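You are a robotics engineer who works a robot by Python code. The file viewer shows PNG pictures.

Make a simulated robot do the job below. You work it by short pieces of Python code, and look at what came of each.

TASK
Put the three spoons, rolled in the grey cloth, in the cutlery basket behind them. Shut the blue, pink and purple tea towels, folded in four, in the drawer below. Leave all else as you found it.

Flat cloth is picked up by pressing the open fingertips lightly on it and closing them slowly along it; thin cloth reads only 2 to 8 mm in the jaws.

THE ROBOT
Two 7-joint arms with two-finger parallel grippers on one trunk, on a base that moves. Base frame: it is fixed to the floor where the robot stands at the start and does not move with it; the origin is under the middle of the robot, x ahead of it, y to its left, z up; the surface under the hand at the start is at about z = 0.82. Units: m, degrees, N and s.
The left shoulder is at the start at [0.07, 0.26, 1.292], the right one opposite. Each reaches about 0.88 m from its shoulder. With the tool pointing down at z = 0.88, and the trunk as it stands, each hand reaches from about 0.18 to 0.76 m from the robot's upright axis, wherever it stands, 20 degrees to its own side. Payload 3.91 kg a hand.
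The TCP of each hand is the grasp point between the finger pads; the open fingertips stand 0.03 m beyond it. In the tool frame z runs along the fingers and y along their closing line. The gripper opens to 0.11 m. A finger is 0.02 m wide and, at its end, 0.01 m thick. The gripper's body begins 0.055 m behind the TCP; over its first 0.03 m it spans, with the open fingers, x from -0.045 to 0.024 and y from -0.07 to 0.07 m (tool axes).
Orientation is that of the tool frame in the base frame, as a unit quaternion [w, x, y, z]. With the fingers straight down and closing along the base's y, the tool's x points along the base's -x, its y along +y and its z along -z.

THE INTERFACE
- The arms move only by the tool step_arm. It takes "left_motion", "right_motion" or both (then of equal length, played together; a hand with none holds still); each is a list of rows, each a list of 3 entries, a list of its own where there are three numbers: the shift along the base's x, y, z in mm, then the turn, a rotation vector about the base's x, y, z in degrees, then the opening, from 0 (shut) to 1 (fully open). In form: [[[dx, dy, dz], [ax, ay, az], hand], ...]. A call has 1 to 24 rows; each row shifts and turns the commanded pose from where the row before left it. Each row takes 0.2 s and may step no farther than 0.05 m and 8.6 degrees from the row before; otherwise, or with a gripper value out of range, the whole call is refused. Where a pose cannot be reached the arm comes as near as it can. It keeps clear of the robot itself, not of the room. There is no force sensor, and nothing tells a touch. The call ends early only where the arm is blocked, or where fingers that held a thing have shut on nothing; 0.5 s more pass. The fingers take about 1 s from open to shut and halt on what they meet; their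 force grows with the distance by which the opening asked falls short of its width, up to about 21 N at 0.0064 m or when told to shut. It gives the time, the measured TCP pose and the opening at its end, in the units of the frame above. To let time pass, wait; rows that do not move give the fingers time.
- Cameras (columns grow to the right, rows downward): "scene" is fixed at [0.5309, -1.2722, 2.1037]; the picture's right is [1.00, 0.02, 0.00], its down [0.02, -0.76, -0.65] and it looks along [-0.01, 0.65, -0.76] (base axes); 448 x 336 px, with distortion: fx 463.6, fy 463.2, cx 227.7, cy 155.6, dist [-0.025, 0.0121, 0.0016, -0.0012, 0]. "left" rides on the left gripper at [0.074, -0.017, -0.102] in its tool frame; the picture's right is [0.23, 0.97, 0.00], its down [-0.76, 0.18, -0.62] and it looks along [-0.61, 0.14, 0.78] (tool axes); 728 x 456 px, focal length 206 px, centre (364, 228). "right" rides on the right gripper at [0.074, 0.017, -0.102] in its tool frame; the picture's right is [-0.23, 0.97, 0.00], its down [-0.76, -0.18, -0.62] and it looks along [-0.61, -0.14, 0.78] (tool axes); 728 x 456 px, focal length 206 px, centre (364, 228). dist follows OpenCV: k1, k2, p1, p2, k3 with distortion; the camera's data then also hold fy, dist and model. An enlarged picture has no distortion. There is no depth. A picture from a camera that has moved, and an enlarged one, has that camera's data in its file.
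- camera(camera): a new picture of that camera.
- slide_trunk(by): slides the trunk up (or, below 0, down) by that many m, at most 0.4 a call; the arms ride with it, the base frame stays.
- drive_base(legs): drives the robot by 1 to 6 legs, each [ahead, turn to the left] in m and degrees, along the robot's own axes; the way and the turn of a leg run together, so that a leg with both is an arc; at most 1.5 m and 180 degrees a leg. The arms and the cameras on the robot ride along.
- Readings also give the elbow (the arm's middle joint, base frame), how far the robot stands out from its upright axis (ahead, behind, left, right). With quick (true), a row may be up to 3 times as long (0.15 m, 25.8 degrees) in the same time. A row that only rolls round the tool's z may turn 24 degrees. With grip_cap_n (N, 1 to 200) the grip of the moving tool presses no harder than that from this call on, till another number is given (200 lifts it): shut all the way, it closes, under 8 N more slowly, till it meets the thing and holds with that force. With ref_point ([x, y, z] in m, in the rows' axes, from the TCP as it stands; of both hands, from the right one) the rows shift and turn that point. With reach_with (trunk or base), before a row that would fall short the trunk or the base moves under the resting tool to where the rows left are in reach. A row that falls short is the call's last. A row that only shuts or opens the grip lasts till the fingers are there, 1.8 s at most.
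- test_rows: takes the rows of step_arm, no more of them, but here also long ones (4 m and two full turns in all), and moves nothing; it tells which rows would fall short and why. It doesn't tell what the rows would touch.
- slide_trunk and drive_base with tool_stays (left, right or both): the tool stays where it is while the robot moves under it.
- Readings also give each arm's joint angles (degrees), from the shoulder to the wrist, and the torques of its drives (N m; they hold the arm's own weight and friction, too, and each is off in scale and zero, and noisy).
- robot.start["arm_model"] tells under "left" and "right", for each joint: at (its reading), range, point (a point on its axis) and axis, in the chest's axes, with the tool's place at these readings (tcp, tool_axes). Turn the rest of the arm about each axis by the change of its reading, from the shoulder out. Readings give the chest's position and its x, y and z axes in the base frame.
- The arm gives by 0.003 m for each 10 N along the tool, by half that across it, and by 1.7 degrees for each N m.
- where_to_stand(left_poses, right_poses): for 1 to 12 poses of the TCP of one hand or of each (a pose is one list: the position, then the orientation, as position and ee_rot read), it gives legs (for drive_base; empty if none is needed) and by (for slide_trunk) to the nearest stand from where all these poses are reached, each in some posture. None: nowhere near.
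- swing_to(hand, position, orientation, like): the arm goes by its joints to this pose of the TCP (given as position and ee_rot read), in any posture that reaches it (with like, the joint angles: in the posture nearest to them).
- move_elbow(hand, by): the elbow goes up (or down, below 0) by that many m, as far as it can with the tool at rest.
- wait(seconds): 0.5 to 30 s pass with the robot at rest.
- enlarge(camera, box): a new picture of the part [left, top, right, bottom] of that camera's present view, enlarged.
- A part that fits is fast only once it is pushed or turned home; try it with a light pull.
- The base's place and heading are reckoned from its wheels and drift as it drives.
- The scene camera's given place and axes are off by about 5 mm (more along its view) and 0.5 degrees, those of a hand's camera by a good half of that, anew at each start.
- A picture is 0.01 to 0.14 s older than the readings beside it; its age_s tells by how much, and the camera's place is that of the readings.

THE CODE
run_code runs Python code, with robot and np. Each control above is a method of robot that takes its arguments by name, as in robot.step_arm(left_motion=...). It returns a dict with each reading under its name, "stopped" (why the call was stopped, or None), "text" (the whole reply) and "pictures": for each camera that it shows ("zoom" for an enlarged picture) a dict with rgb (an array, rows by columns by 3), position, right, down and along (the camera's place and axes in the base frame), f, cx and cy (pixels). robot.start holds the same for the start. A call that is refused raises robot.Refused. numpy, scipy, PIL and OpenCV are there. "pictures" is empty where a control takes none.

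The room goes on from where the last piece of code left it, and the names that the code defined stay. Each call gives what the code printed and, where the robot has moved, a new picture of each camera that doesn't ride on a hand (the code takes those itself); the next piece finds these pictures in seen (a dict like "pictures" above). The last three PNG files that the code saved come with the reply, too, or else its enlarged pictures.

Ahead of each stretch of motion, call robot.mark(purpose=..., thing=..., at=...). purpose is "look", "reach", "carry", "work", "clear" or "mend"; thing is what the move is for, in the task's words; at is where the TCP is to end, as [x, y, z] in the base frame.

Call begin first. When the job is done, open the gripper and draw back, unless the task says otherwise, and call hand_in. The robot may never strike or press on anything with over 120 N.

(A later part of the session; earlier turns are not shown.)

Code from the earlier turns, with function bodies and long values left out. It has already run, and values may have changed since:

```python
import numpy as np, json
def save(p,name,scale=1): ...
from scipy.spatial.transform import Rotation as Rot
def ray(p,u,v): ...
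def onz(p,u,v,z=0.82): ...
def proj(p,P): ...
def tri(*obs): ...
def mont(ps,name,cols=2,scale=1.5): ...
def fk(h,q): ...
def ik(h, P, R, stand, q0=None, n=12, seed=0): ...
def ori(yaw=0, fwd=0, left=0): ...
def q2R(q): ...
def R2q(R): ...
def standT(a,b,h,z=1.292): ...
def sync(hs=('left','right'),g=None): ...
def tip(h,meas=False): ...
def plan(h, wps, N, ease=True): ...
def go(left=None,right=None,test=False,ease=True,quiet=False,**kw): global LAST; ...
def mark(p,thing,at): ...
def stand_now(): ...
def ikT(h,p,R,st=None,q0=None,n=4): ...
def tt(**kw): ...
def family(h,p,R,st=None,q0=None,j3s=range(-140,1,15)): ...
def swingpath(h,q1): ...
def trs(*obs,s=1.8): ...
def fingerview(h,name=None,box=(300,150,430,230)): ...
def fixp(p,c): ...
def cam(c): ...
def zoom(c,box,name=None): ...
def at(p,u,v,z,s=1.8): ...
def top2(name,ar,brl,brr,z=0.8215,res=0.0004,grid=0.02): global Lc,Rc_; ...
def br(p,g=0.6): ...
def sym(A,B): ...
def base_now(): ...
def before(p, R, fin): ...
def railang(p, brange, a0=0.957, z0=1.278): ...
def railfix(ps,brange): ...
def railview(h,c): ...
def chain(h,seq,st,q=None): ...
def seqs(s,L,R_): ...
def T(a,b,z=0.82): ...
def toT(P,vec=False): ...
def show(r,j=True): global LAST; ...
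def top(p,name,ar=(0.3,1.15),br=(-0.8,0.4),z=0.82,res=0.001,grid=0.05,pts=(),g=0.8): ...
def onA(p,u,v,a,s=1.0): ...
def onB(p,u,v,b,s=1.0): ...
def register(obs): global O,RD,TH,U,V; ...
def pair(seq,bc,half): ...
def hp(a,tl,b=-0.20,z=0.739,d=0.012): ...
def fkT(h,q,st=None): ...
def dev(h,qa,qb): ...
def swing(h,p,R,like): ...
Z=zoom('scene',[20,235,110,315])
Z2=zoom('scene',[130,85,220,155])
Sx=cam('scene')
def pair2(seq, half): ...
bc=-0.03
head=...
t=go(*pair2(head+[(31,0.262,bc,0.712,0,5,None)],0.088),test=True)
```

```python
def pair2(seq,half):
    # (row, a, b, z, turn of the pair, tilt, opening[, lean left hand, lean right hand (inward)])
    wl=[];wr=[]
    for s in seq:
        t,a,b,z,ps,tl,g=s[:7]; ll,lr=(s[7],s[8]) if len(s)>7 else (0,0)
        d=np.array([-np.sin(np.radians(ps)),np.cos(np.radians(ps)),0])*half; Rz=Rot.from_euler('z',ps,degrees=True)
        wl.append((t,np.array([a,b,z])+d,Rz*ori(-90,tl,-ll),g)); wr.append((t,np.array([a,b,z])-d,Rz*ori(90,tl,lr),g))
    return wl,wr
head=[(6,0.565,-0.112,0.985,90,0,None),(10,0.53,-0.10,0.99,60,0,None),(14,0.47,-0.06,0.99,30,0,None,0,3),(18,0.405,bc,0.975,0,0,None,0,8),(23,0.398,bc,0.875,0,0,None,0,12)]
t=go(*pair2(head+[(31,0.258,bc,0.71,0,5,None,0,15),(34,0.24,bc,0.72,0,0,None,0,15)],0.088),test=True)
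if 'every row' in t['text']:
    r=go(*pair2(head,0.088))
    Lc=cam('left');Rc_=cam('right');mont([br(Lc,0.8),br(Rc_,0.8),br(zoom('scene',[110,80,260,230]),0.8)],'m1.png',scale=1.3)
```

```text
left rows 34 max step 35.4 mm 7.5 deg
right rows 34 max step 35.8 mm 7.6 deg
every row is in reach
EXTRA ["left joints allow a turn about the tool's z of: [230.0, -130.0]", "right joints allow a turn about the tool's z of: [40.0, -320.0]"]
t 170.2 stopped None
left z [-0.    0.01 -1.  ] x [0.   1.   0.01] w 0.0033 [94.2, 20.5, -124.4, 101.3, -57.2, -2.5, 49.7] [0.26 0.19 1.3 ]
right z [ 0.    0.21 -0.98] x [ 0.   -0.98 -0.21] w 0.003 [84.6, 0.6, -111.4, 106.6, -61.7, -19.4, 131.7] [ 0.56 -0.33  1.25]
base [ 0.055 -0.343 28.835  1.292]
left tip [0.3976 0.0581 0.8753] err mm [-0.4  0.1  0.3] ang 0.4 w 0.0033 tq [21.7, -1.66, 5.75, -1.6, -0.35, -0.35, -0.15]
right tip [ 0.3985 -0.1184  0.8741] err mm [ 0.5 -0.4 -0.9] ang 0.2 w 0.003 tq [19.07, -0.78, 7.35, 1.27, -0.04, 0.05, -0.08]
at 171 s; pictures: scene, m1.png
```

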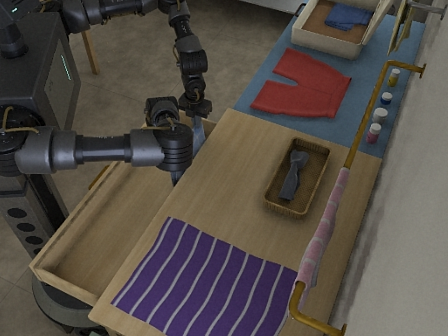

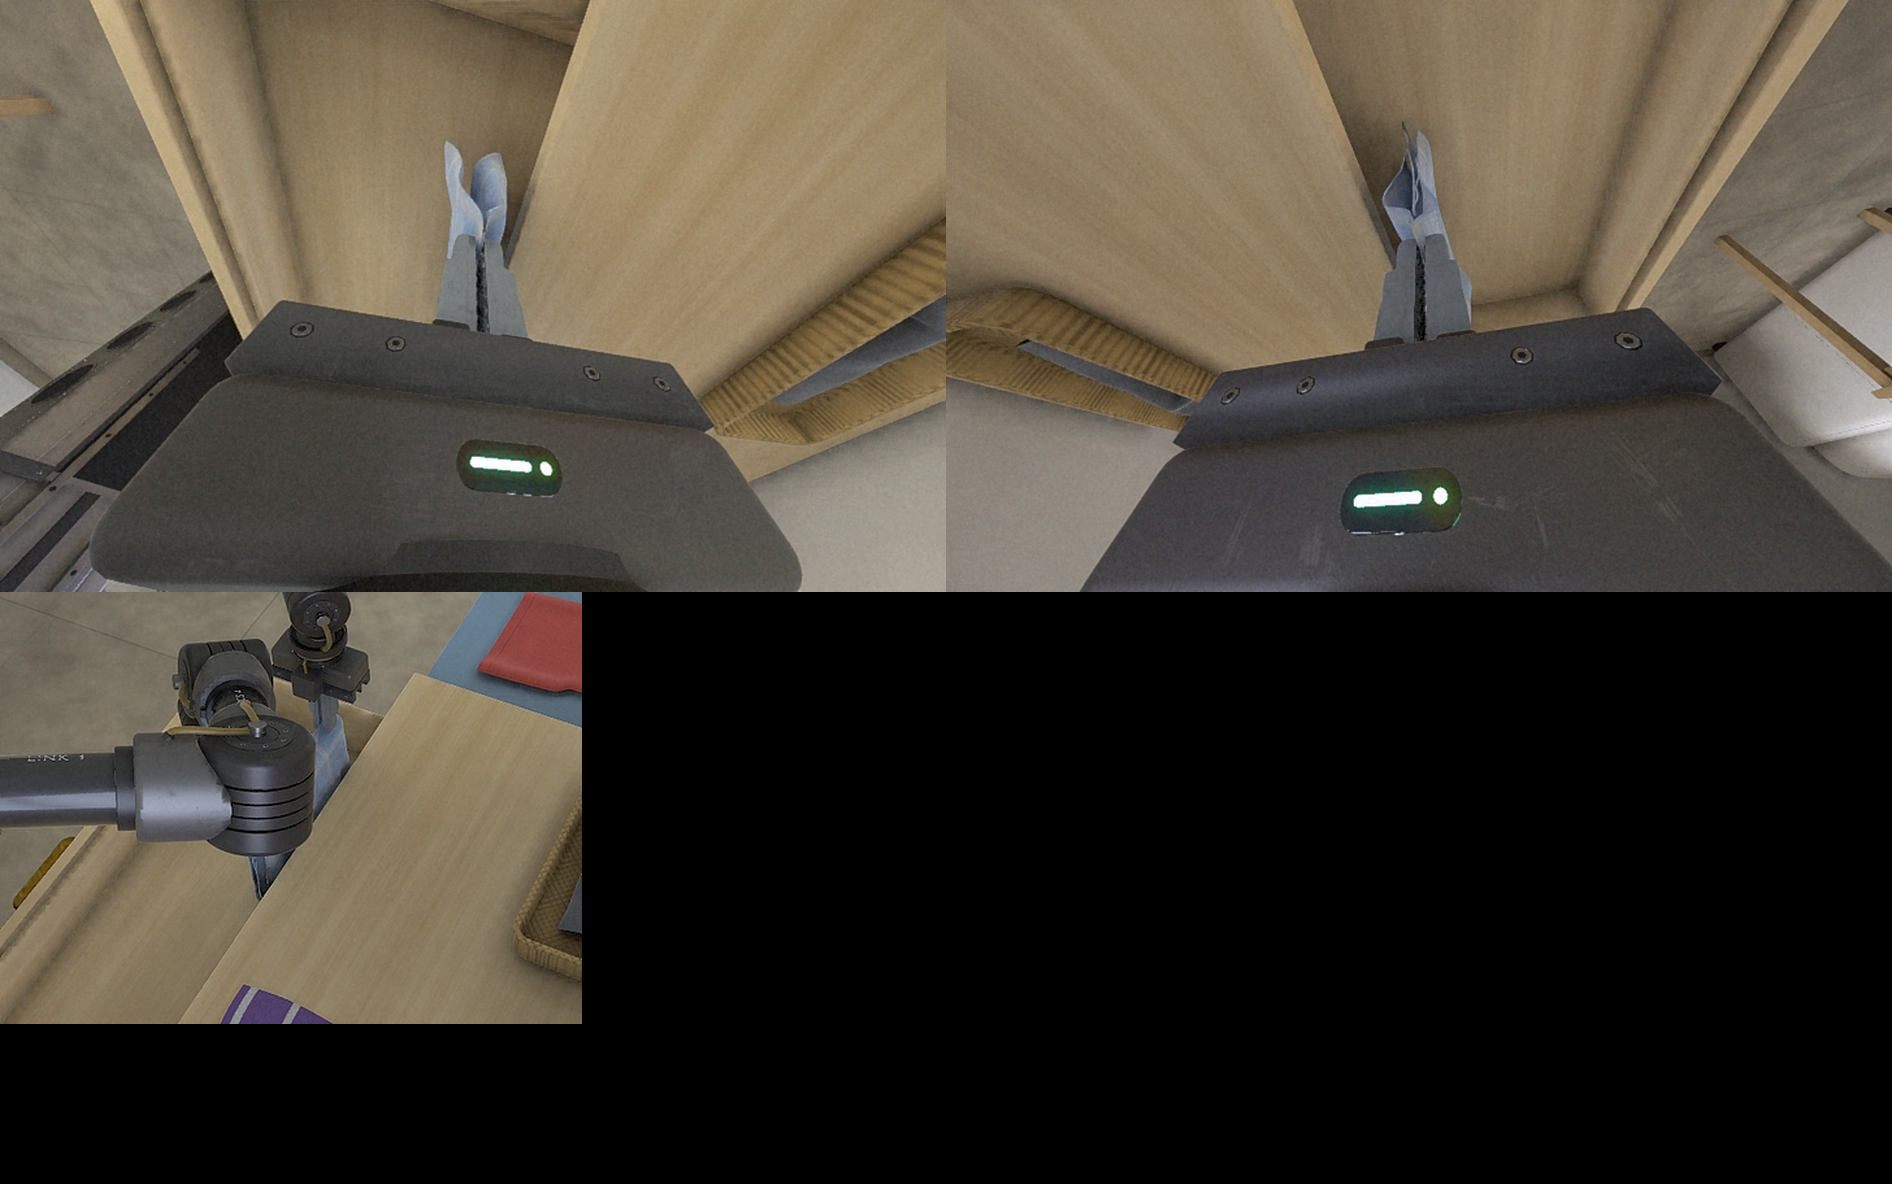

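```python
print('panel outer top',[onA(Lc,150,130,a,1.3) for a in (0.161,)],'panel inner top',onA(Lc,170,130,0.179,1.3))
for a in (0.187,0.191,0.195): print(a,'floor L',onA(Lc,272,120,a,1.3),'floor R',onA(Rc_,1613-946,130,a,1.3),'corner',onA(Rc_,1579-946,287,a,1.3))
print('left wall floor',[onB(Lc,520,30,b,1.3) for b in (0.17,0.18)], [onB(Rc_,1530-946,297,b,1.3) for b in (0.17,0.18)])
print(trs((Lc,447*1.8/1.3,141*1.8/1.3),(Lc,0,0)) if 0 else '')
```

```text
panel outer top [array([0.161 , 0.0557, 0.7851])] panel inner top [0.179  0.0603 0.7895]
0.187 floor L [0.187  0.0593 0.6845] floor R [ 0.187  -0.0614  0.6723] corner [0.187  0.1649 0.7078]
0.191 floor L [0.191  0.0608 0.6912] floor R [ 0.191  -0.0646  0.6787] corner [0.191  0.1571 0.7135]
0.195 floor L [0.195  0.0622 0.6979] floor R [ 0.195  -0.0677  0.6851] corner [0.195  0.1494 0.7191]
left wall floor [array([0.4058, 0.17  , 0.7344]), array([0.4123, 0.18  , 0.6647])] [array([0.2647, 0.17  , 0.7072]), array([0.2616, 0.18  , 0.6999])]
at 171 s; pictures: none, as the robot has not moved
```

```python
r=go(*pair2([(3,0.388,bc,0.842,0,0,None,0,12),(12,0.28,bc,0.742,0,5,None,0,15),(15,0.255,bc,0.718,0,6,None,0,15)],0.088),quiet=True)
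mont([br(zoom('left',[250,60,560,260]),0.7),br(zoom('right',[170,60,480,260]),0.7),br(zoom('scene',[110,100,230,230]),0.8)],'m1.png',scale=1.3)
Lc2=cam('left');Rc2=cam('right')
```

```text
EXTRA ["left joints allow a turn about the tool's z of: [210.0, -150.0]", "right joints allow a turn about the tool's z of: [210.0, -60.0]"]
left tip [0.2552 0.0586 0.7186] err mm [0.2 0.6 0.6] ang 0.4 w 0.0033 tq [16.08, 1.7, 3.98, 0.7, -0.29, -0.61, -0.18]
right tip [ 0.2553 -0.1175  0.7176] err mm [ 0.3  0.5 -0.4] ang 0.0 w 0.003 tq [11.13, -7.04, 5.61, 3.43, -0.13, 0.11, -0.15]
at 174 s; pictures: scene, m1.png
```

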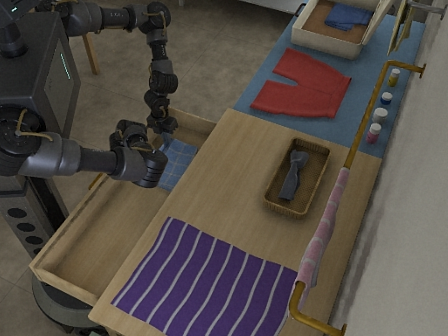

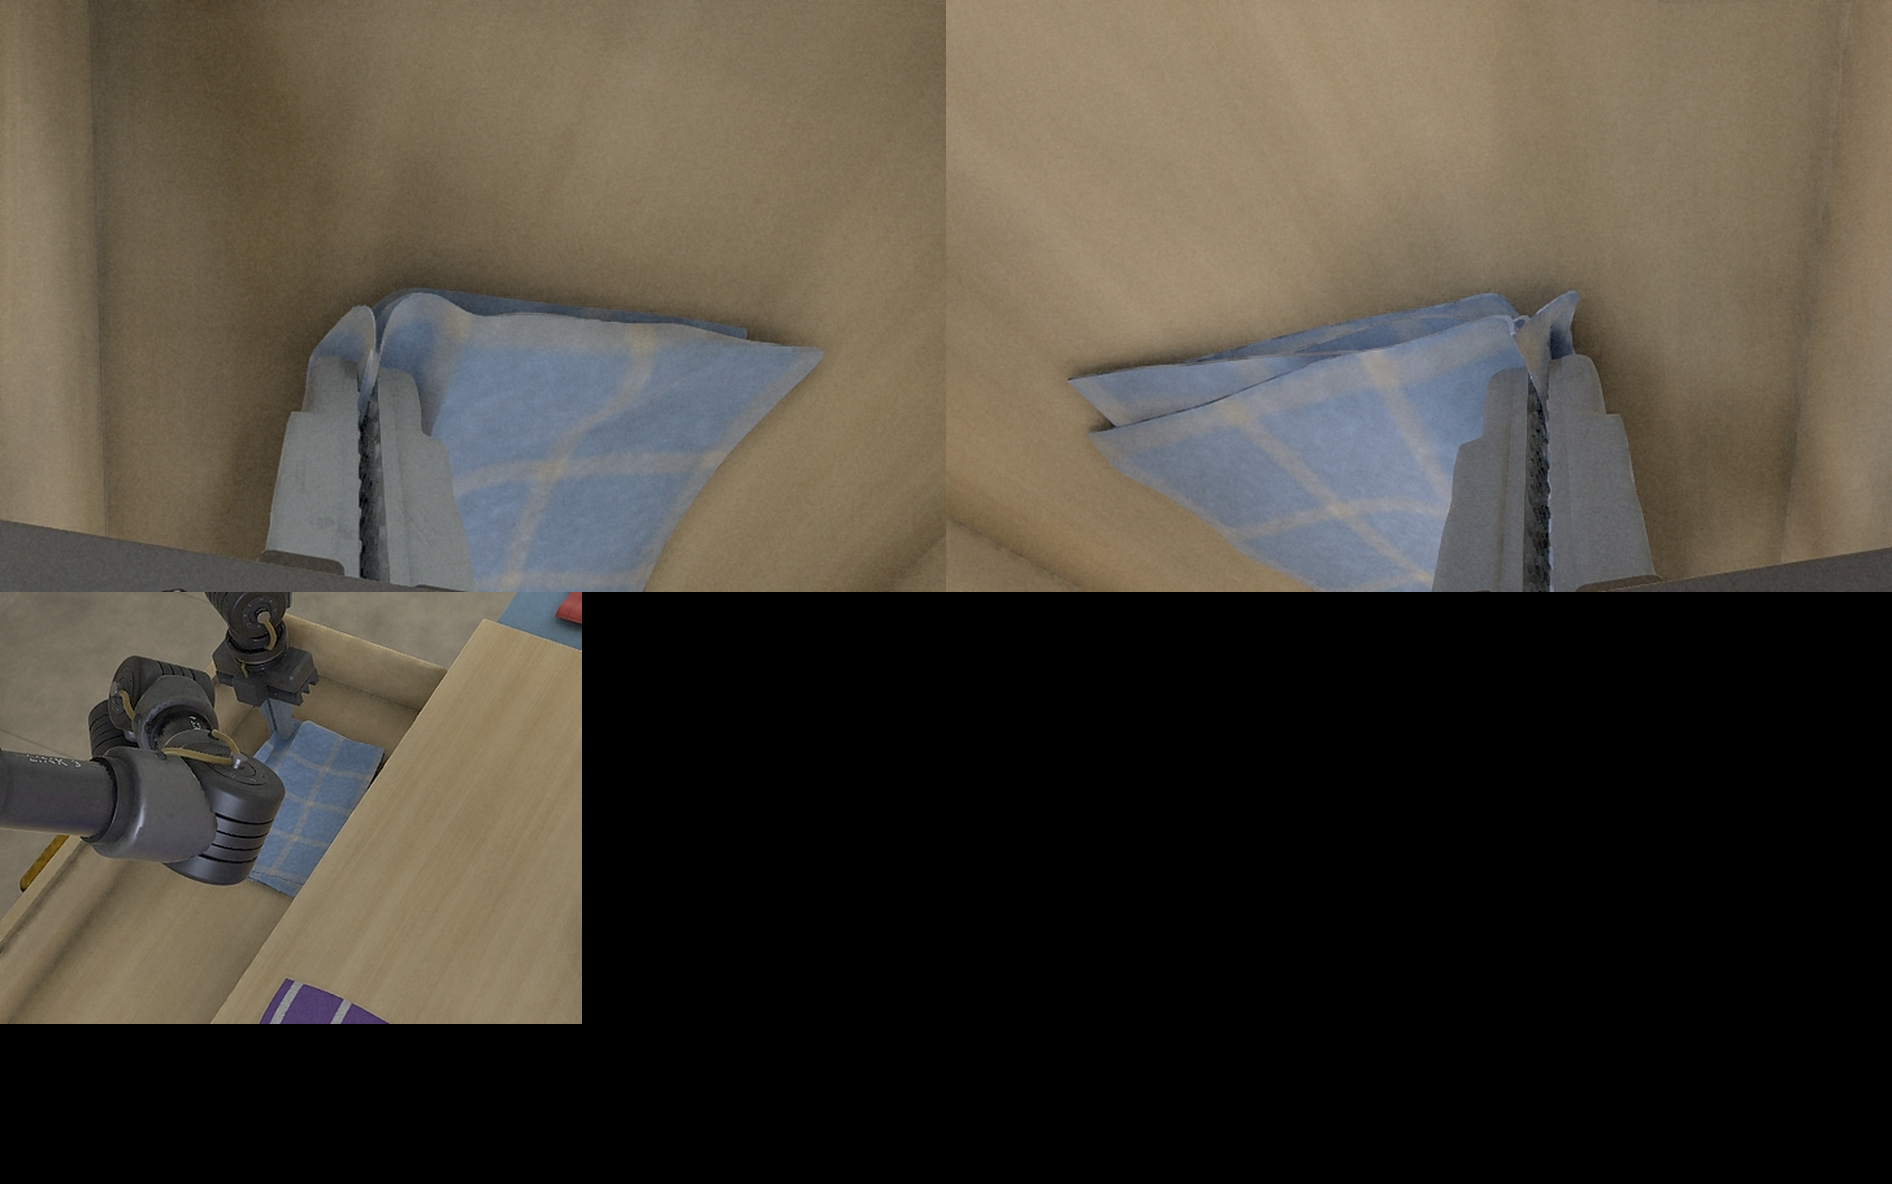

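```python
Zl=zoom('left',[250,60,560,260])
def line_az(obs):
    A=[];B=[]
    for p,u,v in obs:
        o,d=ray(p,u,v); o=toT(o); d=toT(d,1); n=np.array([-d[2],d[0]]); n/=np.linalg.norm(n); A.append(n);B.append(n@o[[0,2]])
    return np.round(np.linalg.lstsq(np.array(A),np.array(B),rcond=None)[0],4)
print('floor/front line',line_az([(Lc,272/1.3,120/1.3),(Zl,97/1.3,200/1.3)]))
mark('clear','blue tea towel',(0.27,bc,0.86))
r=go(*pair2([(2,0.247,bc,0.715,0,3,None,0,15),(4,0.242,bc,0.716,0,0,0.018,0,15),(7,0.226,bc,0.722,0,-5,None,0,15),(10,0.235,bc,0.775,0,-4,None,0,15),(14,0.30,bc-0.02,0.875,0,0,0.03,0,10)],0.088),quiet=True)
Lc=cam('left');Rc_=cam('right')
mont([top(Lc,None,ar=(0.16,0.46),br=(-0.2,0.2),z=0.704,res=0.0005,grid=0.02),top(Rc_,None,ar=(0.16,0.46),br=(-0.2,0.2),z=0.704,res=0.0005,grid=0.02),br(zoom('left',[250,60,560,260]),0.7),br(zoom('right',[170,60,480,260]),0.7)],'m1.png',scale=1.1)
```

```text
floor/front line [0.1887 0.6872]
EXTRA ["left joints allow a turn about the tool's z of: [230.0, -110.0]", "right joints allow a turn about the tool's z of: [20.0, -330.0]"]
left tip [0.3002 0.0378 0.8762] err mm [ 0.2 -0.2  1.2] ang 0.4 w 0.03 tq [17.8, -1.48, 6.61, -0.6, -0.16, -0.12, -0.24]
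right tip [ 0.3001 -0.1389  0.8743] err mm [ 0.1 -0.9 -0.7] ang 0.3 w 0.03 tq [16.79, -1.44, 7.14, 1.45, 0.03, -0.02, -0.13]
at 178 s; pictures: scene, m1.png
```

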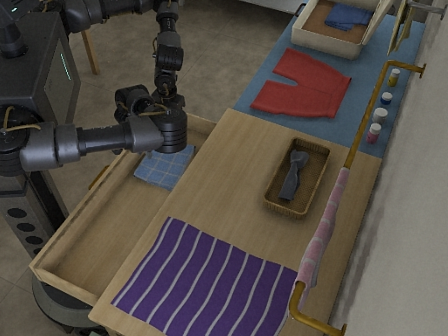

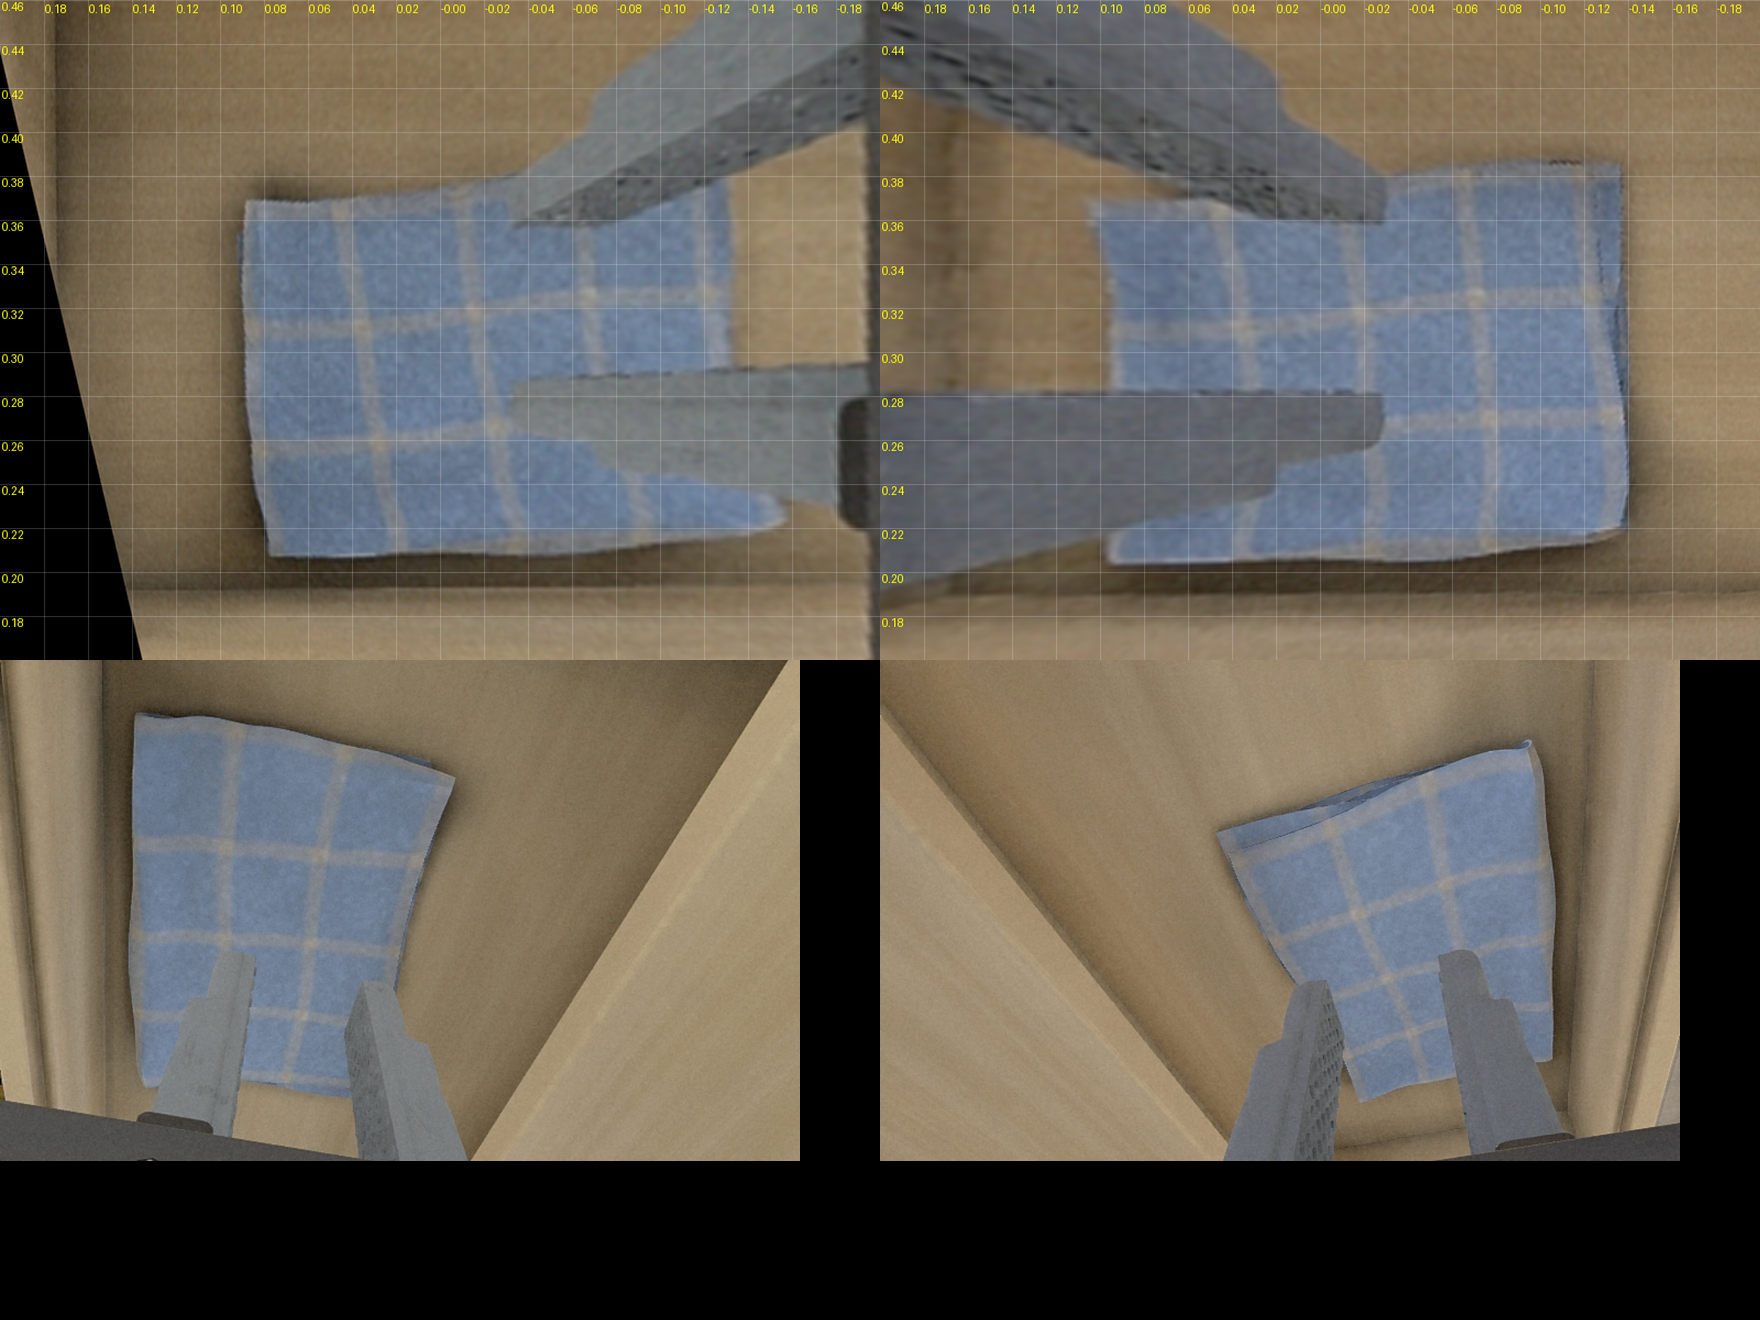

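```python
mark('reach','purple tea towel',(0.70,-0.32,0.82))
r=robot.drive_base(legs=[[0,-35]]); show(r); sync()
wl=[(6,(0.60,-0.25,0.90),ori(-105,0),0.04),(13,(0.698,-0.322,0.875),ori(-90,0),0.04)]
wr=[(6,(0.54,-0.48,0.90),ori(75,0),0.04),(13,(0.698,-0.602,0.875),ori(90,0),0.04)]
t=go(wl,wr,test=True)
if 'every row' in t['text']:
    r=go(wl,wr)
    Lc=cam('left');Rc_=cam('right')
    mont([top(Lc,None,ar=(0.40,1.0),br=(-0.48,-0.18),z=0.8215,res=0.0005,grid=0.02),top(Rc_,None,ar=(0.40,1.0),br=(-0.72,-0.42),z=0.8215,res=0.0005,grid=0.02)],'m1.png',scale=1)
```

```text
t 180.0 stopped None
left z [-0.01  0.   -1.  ] x [ 0.58  0.82 -0.  ] w 0.03 [88.0, 30.2, -116.6, 121.6, -67.1, -15.3, 59.2] [0.51 0.04 1.27]
right z [ 0.1   0.14 -0.99] x [-0.57 -0.81 -0.17] w 0.03 [81.7, -10.8, -110.9, 114.3, -70.7, -24.2, 152.2] [ 0.47 -0.55  1.23]
base [ 0.056 -0.341 -6.065  1.293]
left rows 13 max step 29.0 mm 3.4 deg
right rows 13 max step 45.4 mm 3.7 deg
every row is in reach
EXTRA ["left joints allow a turn about the tool's z of: [250.0, -140.0]", "right joints allow a turn about the tool's z of: [170.0, -230.0]"]
t 183.0 stopped None
left z [-0.  0. -1.] x [0. 1. 0.] w 0.0408 [84.1, -5.0, -116.2, 39.7, -68.7, 15.5, 54.6] [ 0.51 -0.19  1.24]
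right z [ 0.  0. -1.] x [ 0.01 -1.   -0.  ] w 0.0411 [87.7, 4.5, -128.7, 44.2, -58.8, 24.9, 41.6] [ 0.47 -0.65  1.26]
base [ 0.056 -0.343 -6.065  1.295]
left tip [ 0.6983 -0.3228  0.8745] err mm [ 0.3 -0.8 -0.5] ang 0.3 w 0.0408 tq [25.83, -2.71, 3.82, -3.37, 0.01, -0.17, -0.23]
right tip [ 0.6986 -0.6024  0.8751] err mm [ 0.6 -0.4  0.1] ang 0.4 w 0.0411 tq [26.51, -0.27, 4.5, -3.21, 0.01, 0.02, -0.1]
at 183 s; pictures: scene, m1.png
```

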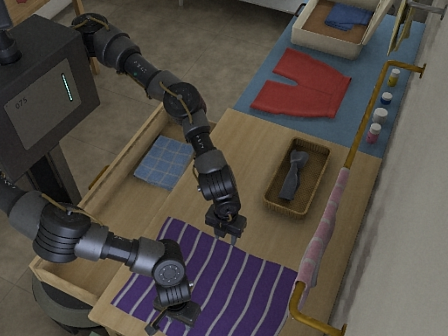

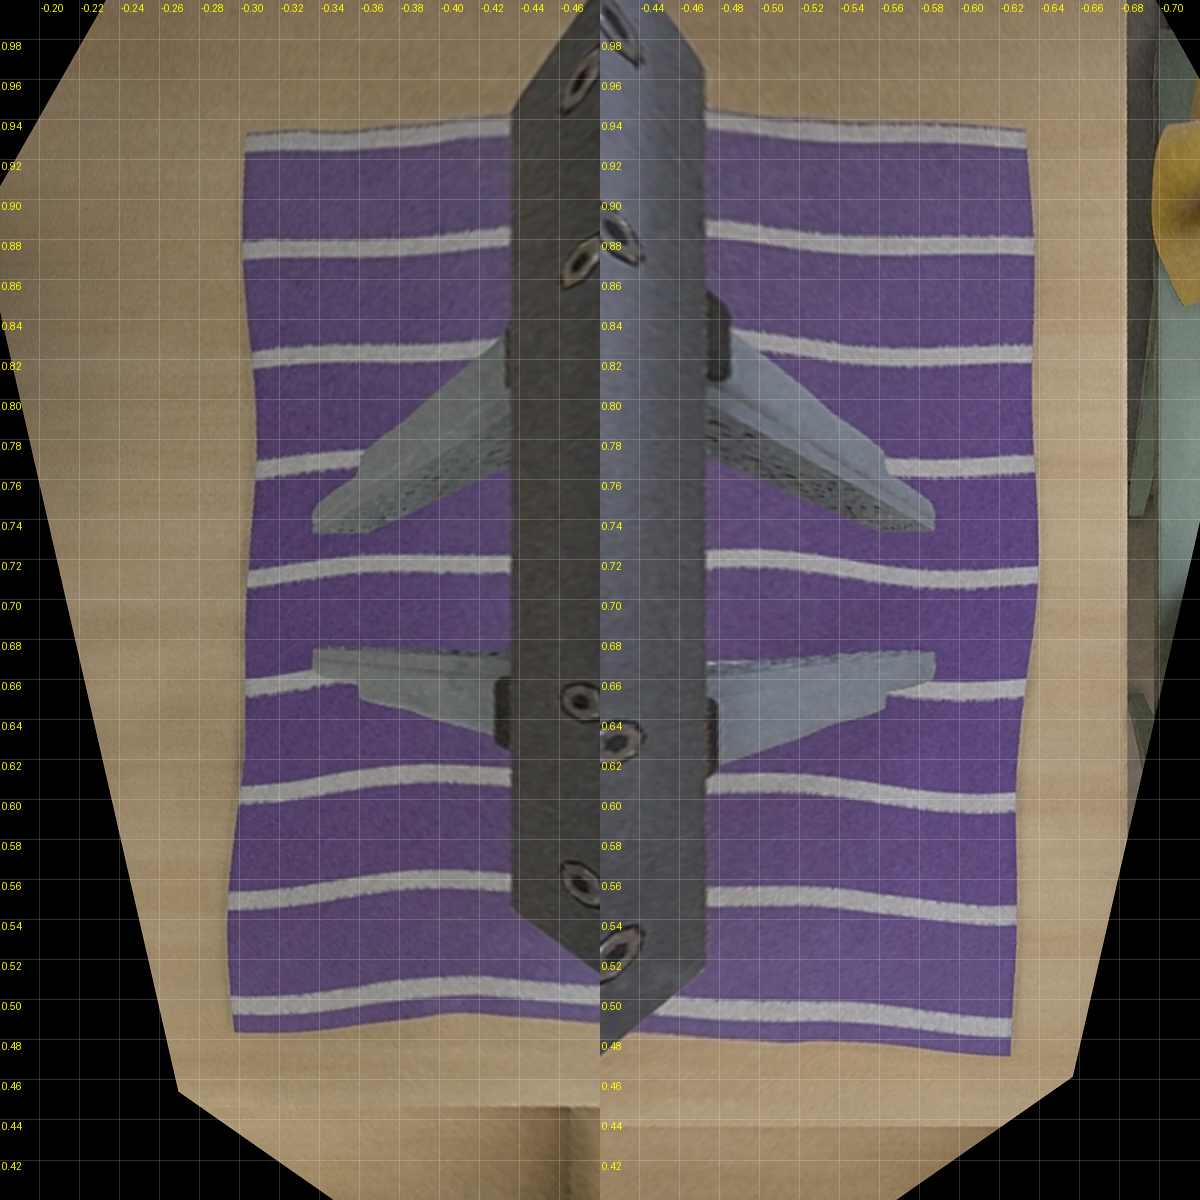

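```python
def pinch(pl,pr,zc,n=8):
    a=[(4,(pl[0],pl[1],zc+0.007),None,None),(6,(pl[0],pl[1],zc),None,None),(7,(pl[0],pl[1],zc-0.0001),None,None),(7+n,(pl[0],pl[1],zc-0.0003),None,0.0),(9+n,(pl[0],pl[1],zc),None,0.0)]
    b=[(t,(pr[0],pr[1],p[2]),R,g) for t,p,R,g in a]
    return go(a,b,quiet=True,ease=False)
r=pinch((0.7105,-0.327),(0.707,-0.615),0.8197)
mont([br(zoom('left',[250,80,490,260]),0.8),br(zoom('right',[250,80,490,260]),0.8)],'m1.png',scale=1.0)
```

```text
EXTRA ["left joints allow a turn about the tool's z of: [240.0, -110.0]", "right joints allow a turn about the tool's z of: [140.0, -220.0]"]
left tip [ 0.7106 -0.3274  0.8217] err mm [ 0.1 -0.4  2. ] ang 0.4 w 0.0024 tq [21.97, -4.13, 0.44, -4.64, 0.1, -0.19, -0.24]
right tip [ 0.7068 -0.6143  0.8219] err mm [-0.2  0.7  2.2] ang 0.4 w 0.0024 tq [23.16, -0.37, 1.85, -3.57, -0.21, 0.03, -0.14]
at 189 s; pictures: scene, m1.png
```

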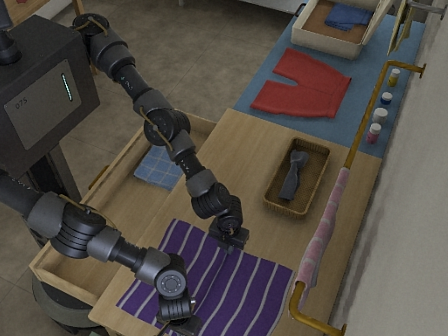

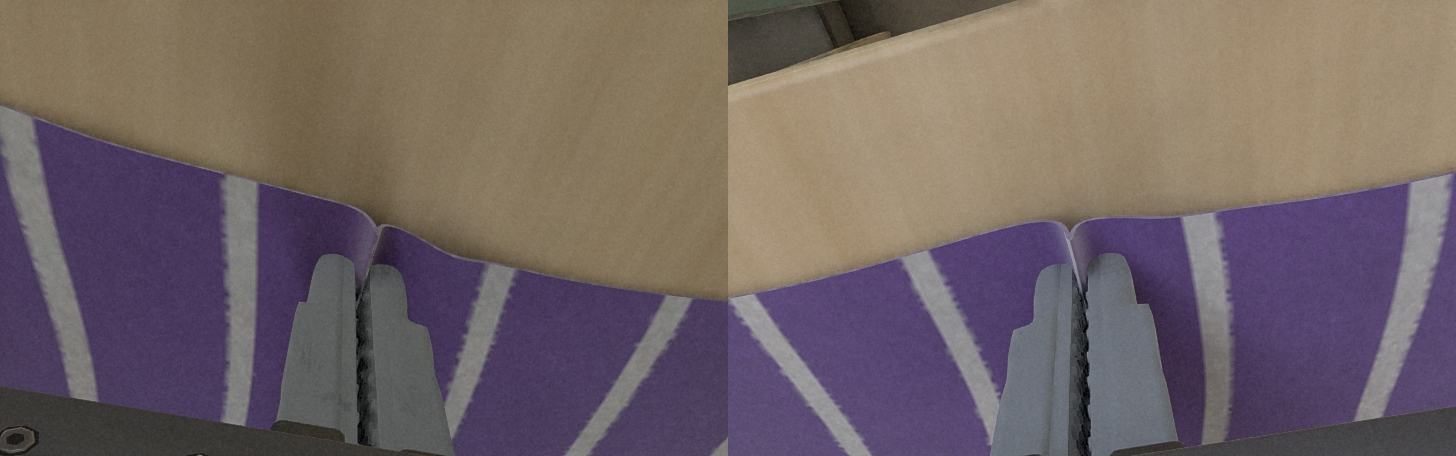

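```python
def layseq(c,ps,seq):
    n=np.array([np.cos(np.radians(ps)),np.sin(np.radians(ps))]); return [(t,*(np.array(c)+s*n),z,ps,tl,g) for t,s,z,tl,g in seq]
cP=(0.612,-0.42); half=0.1445
head=[(2,0.7087,-0.471,0.832,-0.7,0,None),(10,0.7087,-0.471,1.0,-0.7,8,None),(13,0.712,-0.46,1.06,3,14,None)]+layseq(cP,15,[(18,0.125,1.065,22,None),(20,0.125,1.05,22,None)])
tail=layseq(cP,15,[(23,0.105,1.022,23,None),(34,-0.048,0.88,25,None),(38,-0.09,0.84,26,None),(40,-0.099,0.829,26,None)])
t=go(*pair2(head+tail,half),test=True)
if 'every row' in t['text']:
    mark('work','purple tea towel',(0.48,-0.31,0.83))
    r=go(*pair2(head,half),quiet=True)
    mont([br(zoom('left',[240,60,500,260]),0.8),br(zoom('right',[240,60,500,260]),0.8),br(zoom('scene',[140,150,320,336]),0.8)],'m1.png',scale=1.2)
```

```text
left rows 40 max step 25.0 mm 2.9 deg
right rows 40 max step 25.0 mm 2.9 deg
every row is in reach
EXTRA ["left joints allow a turn about the tool's z of: [280.0, -70.0]", "right joints allow a turn about the tool's z of: [160.0, -230.0]"]
left tip [ 0.6954 -0.2488  1.0501] err mm [ 0.1 -0.7  0.1] ang 0.3 w 0.0024 tq [22.56, -1.41, 6.28, -4.2, -0.54, -0.61, -0.2]
right tip [ 0.7703 -0.5275  1.0501] err mm [ 0.2 -0.3  0.1] ang 0.5 w 0.0024 tq [25.58, 0.73, 6.42, -2.95, 0.46, -0.36, -0.2]
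at 194 s; pictures: scene, m1.png
```

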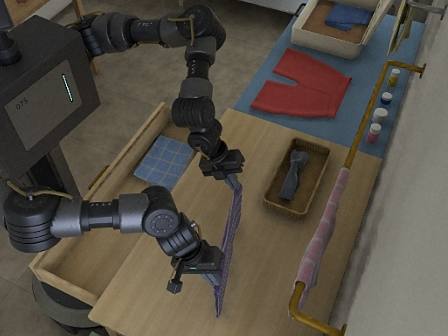

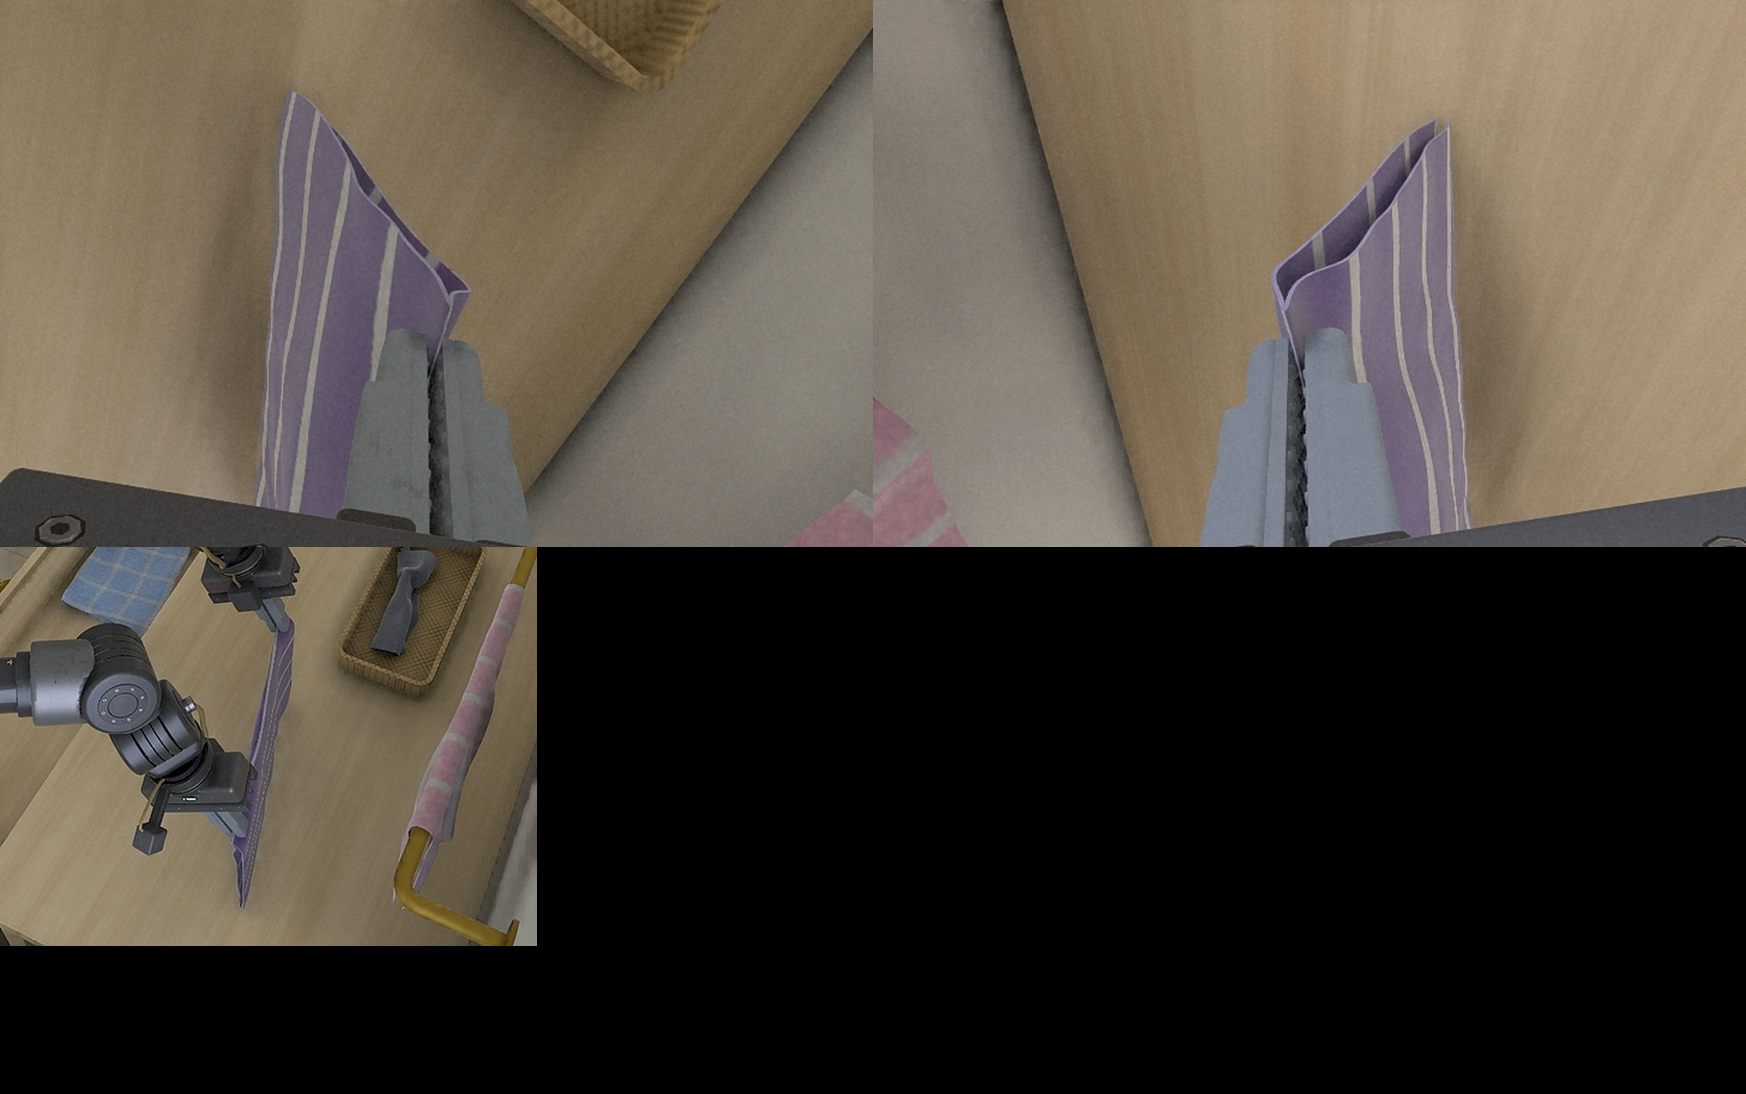

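```python
r=go(*pair2([(t-20,*x) for t,*x in tail],half),quiet=True)
A=br(zoom('scene',[120,170,300,336]),0.8)
mark('clear','purple tea towel',(0.45,-0.32,0.87))
r=go(*pair2(layseq(cP,15,[(2,-0.104,0.832,22,0.02),(6,-0.134,0.839,20,0.024),(9,-0.14,0.872,12,0.035)]),half),quiet=True)
Lc=cam('left');Rc_=cam('right')
mont([top(Lc,None,ar=(0.40,0.82),br=(-0.50,-0.16),z=0.823,res=0.0005,grid=0.02),top(Rc_,None,ar=(0.40,0.82),br=(-0.68,-0.34),z=0.823,res=0.0005,grid=0.02),A,br(zoom('scene',[120,170,300,336]),0.8)],'m1.png',scale=1)
```

```text
EXTRA ["left joints allow a turn about the tool's z of: [320.0, -20.0]", "right joints allow a turn about the tool's z of: [140.0, -220.0]"]
left tip [ 0.4793 -0.3074  0.8293] err mm [ 0.3 -1.3  0.3] ang 0.3 w 0.0024 tq [17.58, -2.88, 3.51, 0.11, -1.1, 0.13, -0.14]
right tip [ 0.5542 -0.5865  0.8296] err mm [ 0.4 -1.3  0.6] ang 0.2 w 0.0024 tq [18.49, 0.83, 7.2, 1.11, 0.23, -0.59, -0.13]
EXTRA ["left joints allow a turn about the tool's z of: [320.0, -30.0]", "right joints allow a turn about the tool's z of: [120.0, -230.0]"]
left tip [ 0.4392 -0.3168  0.872 ] err mm [-0.1 -0.1 -0. ] ang 0.3 w 0.0354 tq [17.98, -1.24, 5.64, -0.65, -0.36, -0.31, -0.31]
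right tip [ 0.5137 -0.5968  0.8724] err mm [-0.5 -1.   0.4] ang 0.4 w 0.0354 tq [18.94, -0.6, 7.36, 0.87, 0.13, -0.07, -0.13]
at 201 s; pictures: scene, m1.png
```

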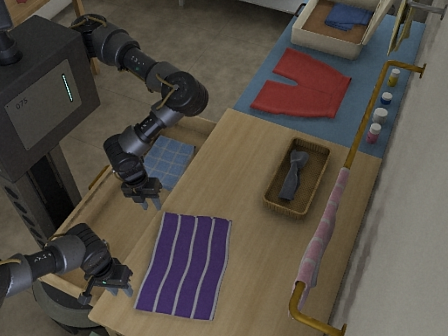

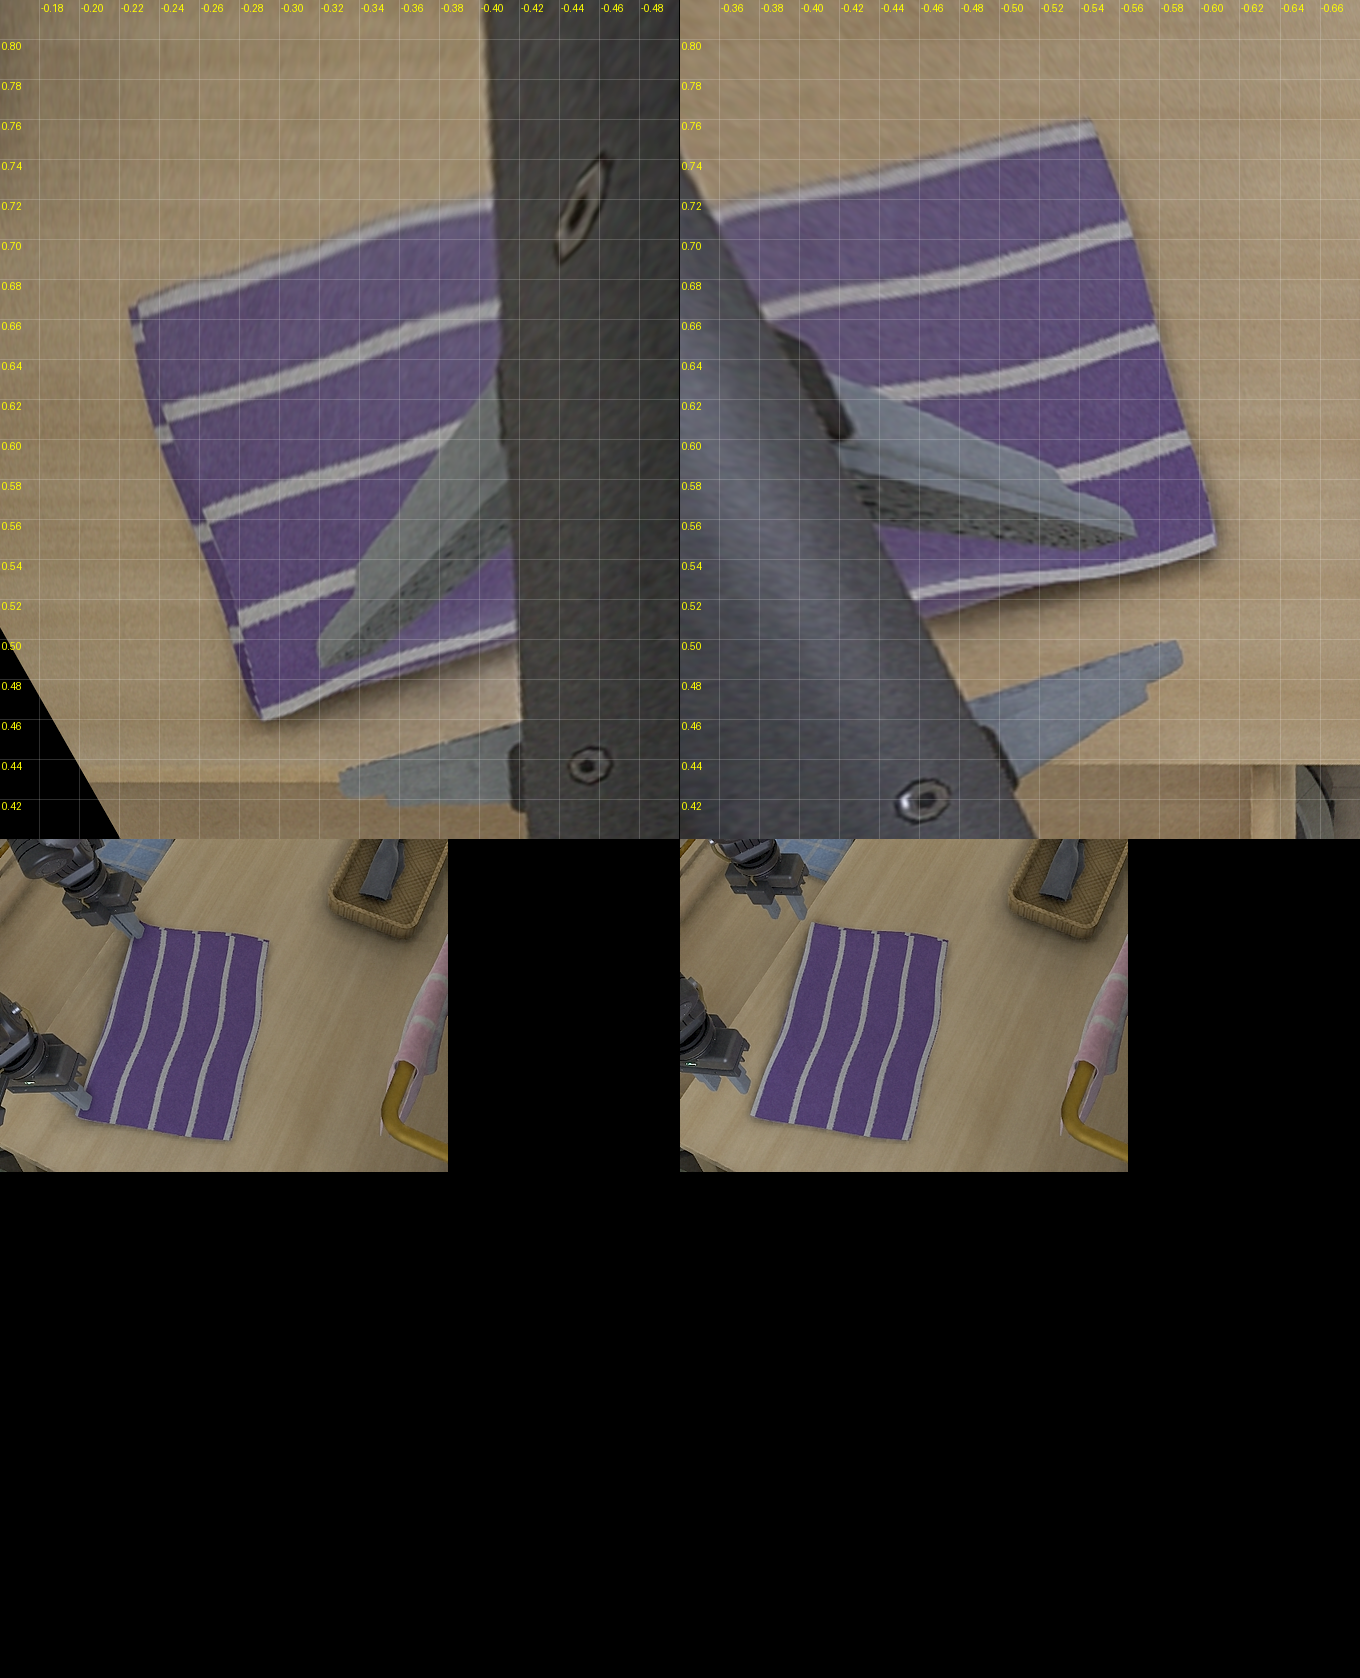

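```python
pl=(0.694,-0.392); pr=(0.528,-0.442); ps=-73.2
wl=[(6,(0.58,-0.315,0.88),ori(-118,5),0.044),(13,(*pl,0.85),ori(-90+ps),0.044)]
wr=[(6,(0.51,-0.54,0.88),ori(62,5),0.044),(13,(*pr,0.85),ori(90+ps),0.044)]
t=go(wl,wr,test=True)
if 'every row' in t['text']:
    mark('reach','purple tea towel',(*pl,0.821))
    r=go(wl,wr)
    Lc=cam('left');Rc_=cam('right')
    mont([top(Lc,None,ar=(0.42,0.80),br=(-0.64,-0.2),z=0.823,res=0.0005,grid=0.02,pts=[pl,pr]),top(Rc_,None,ar=(0.42,0.80),br=(-0.64,-0.2),z=0.823,res=0.0005,grid=0.02,pts=[pl,pr])],'m1.png',scale=1)
```

```text
left rows 13 max step 27.7 mm 7.2 deg
right rows 13 max step 18.3 mm 7.2 deg
every row is in reach
EXTRA ["left joints allow a turn about the tool's z of: [170.0, -10.0]", "right joints allow a turn about the tool's z of: [10.0, -340.0]"]
t 204.1 stopped None
left z [ 0.  0. -1.] x [0.96 0.29 0.  ] w 0.0426 [81.9, -20.7, -146.5, 26.2, -51.6, 41.0, -1.5] [ 0.48 -0.27  1.22]
right z [ 0.01  0.   -1.  ] x [-0.96 -0.28 -0.01] w 0.0423 [80.0, 6.2, -105.5, 88.7, -73.1, -9.9, 150.0] [ 0.47 -0.66  1.22]
base [ 0.056 -0.343 -6.065  1.292]
left tip [ 0.6937 -0.3929  0.8503] err mm [-0.3 -0.9  0.3] ang 0.3 w 0.0426 tq [23.69, -3.19, 1.06, -6.61, -0.24, -0.18, -0.29]
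right tip [ 0.5276 -0.4433  0.8503] err mm [-0.4 -1.3  0.3] ang 0.4 w 0.0423 tq [20.91, -0.92, 7.74, 0.98, 0.02, -0.02, -0.19]
at 204 s; pictures: scene, m1.png
```

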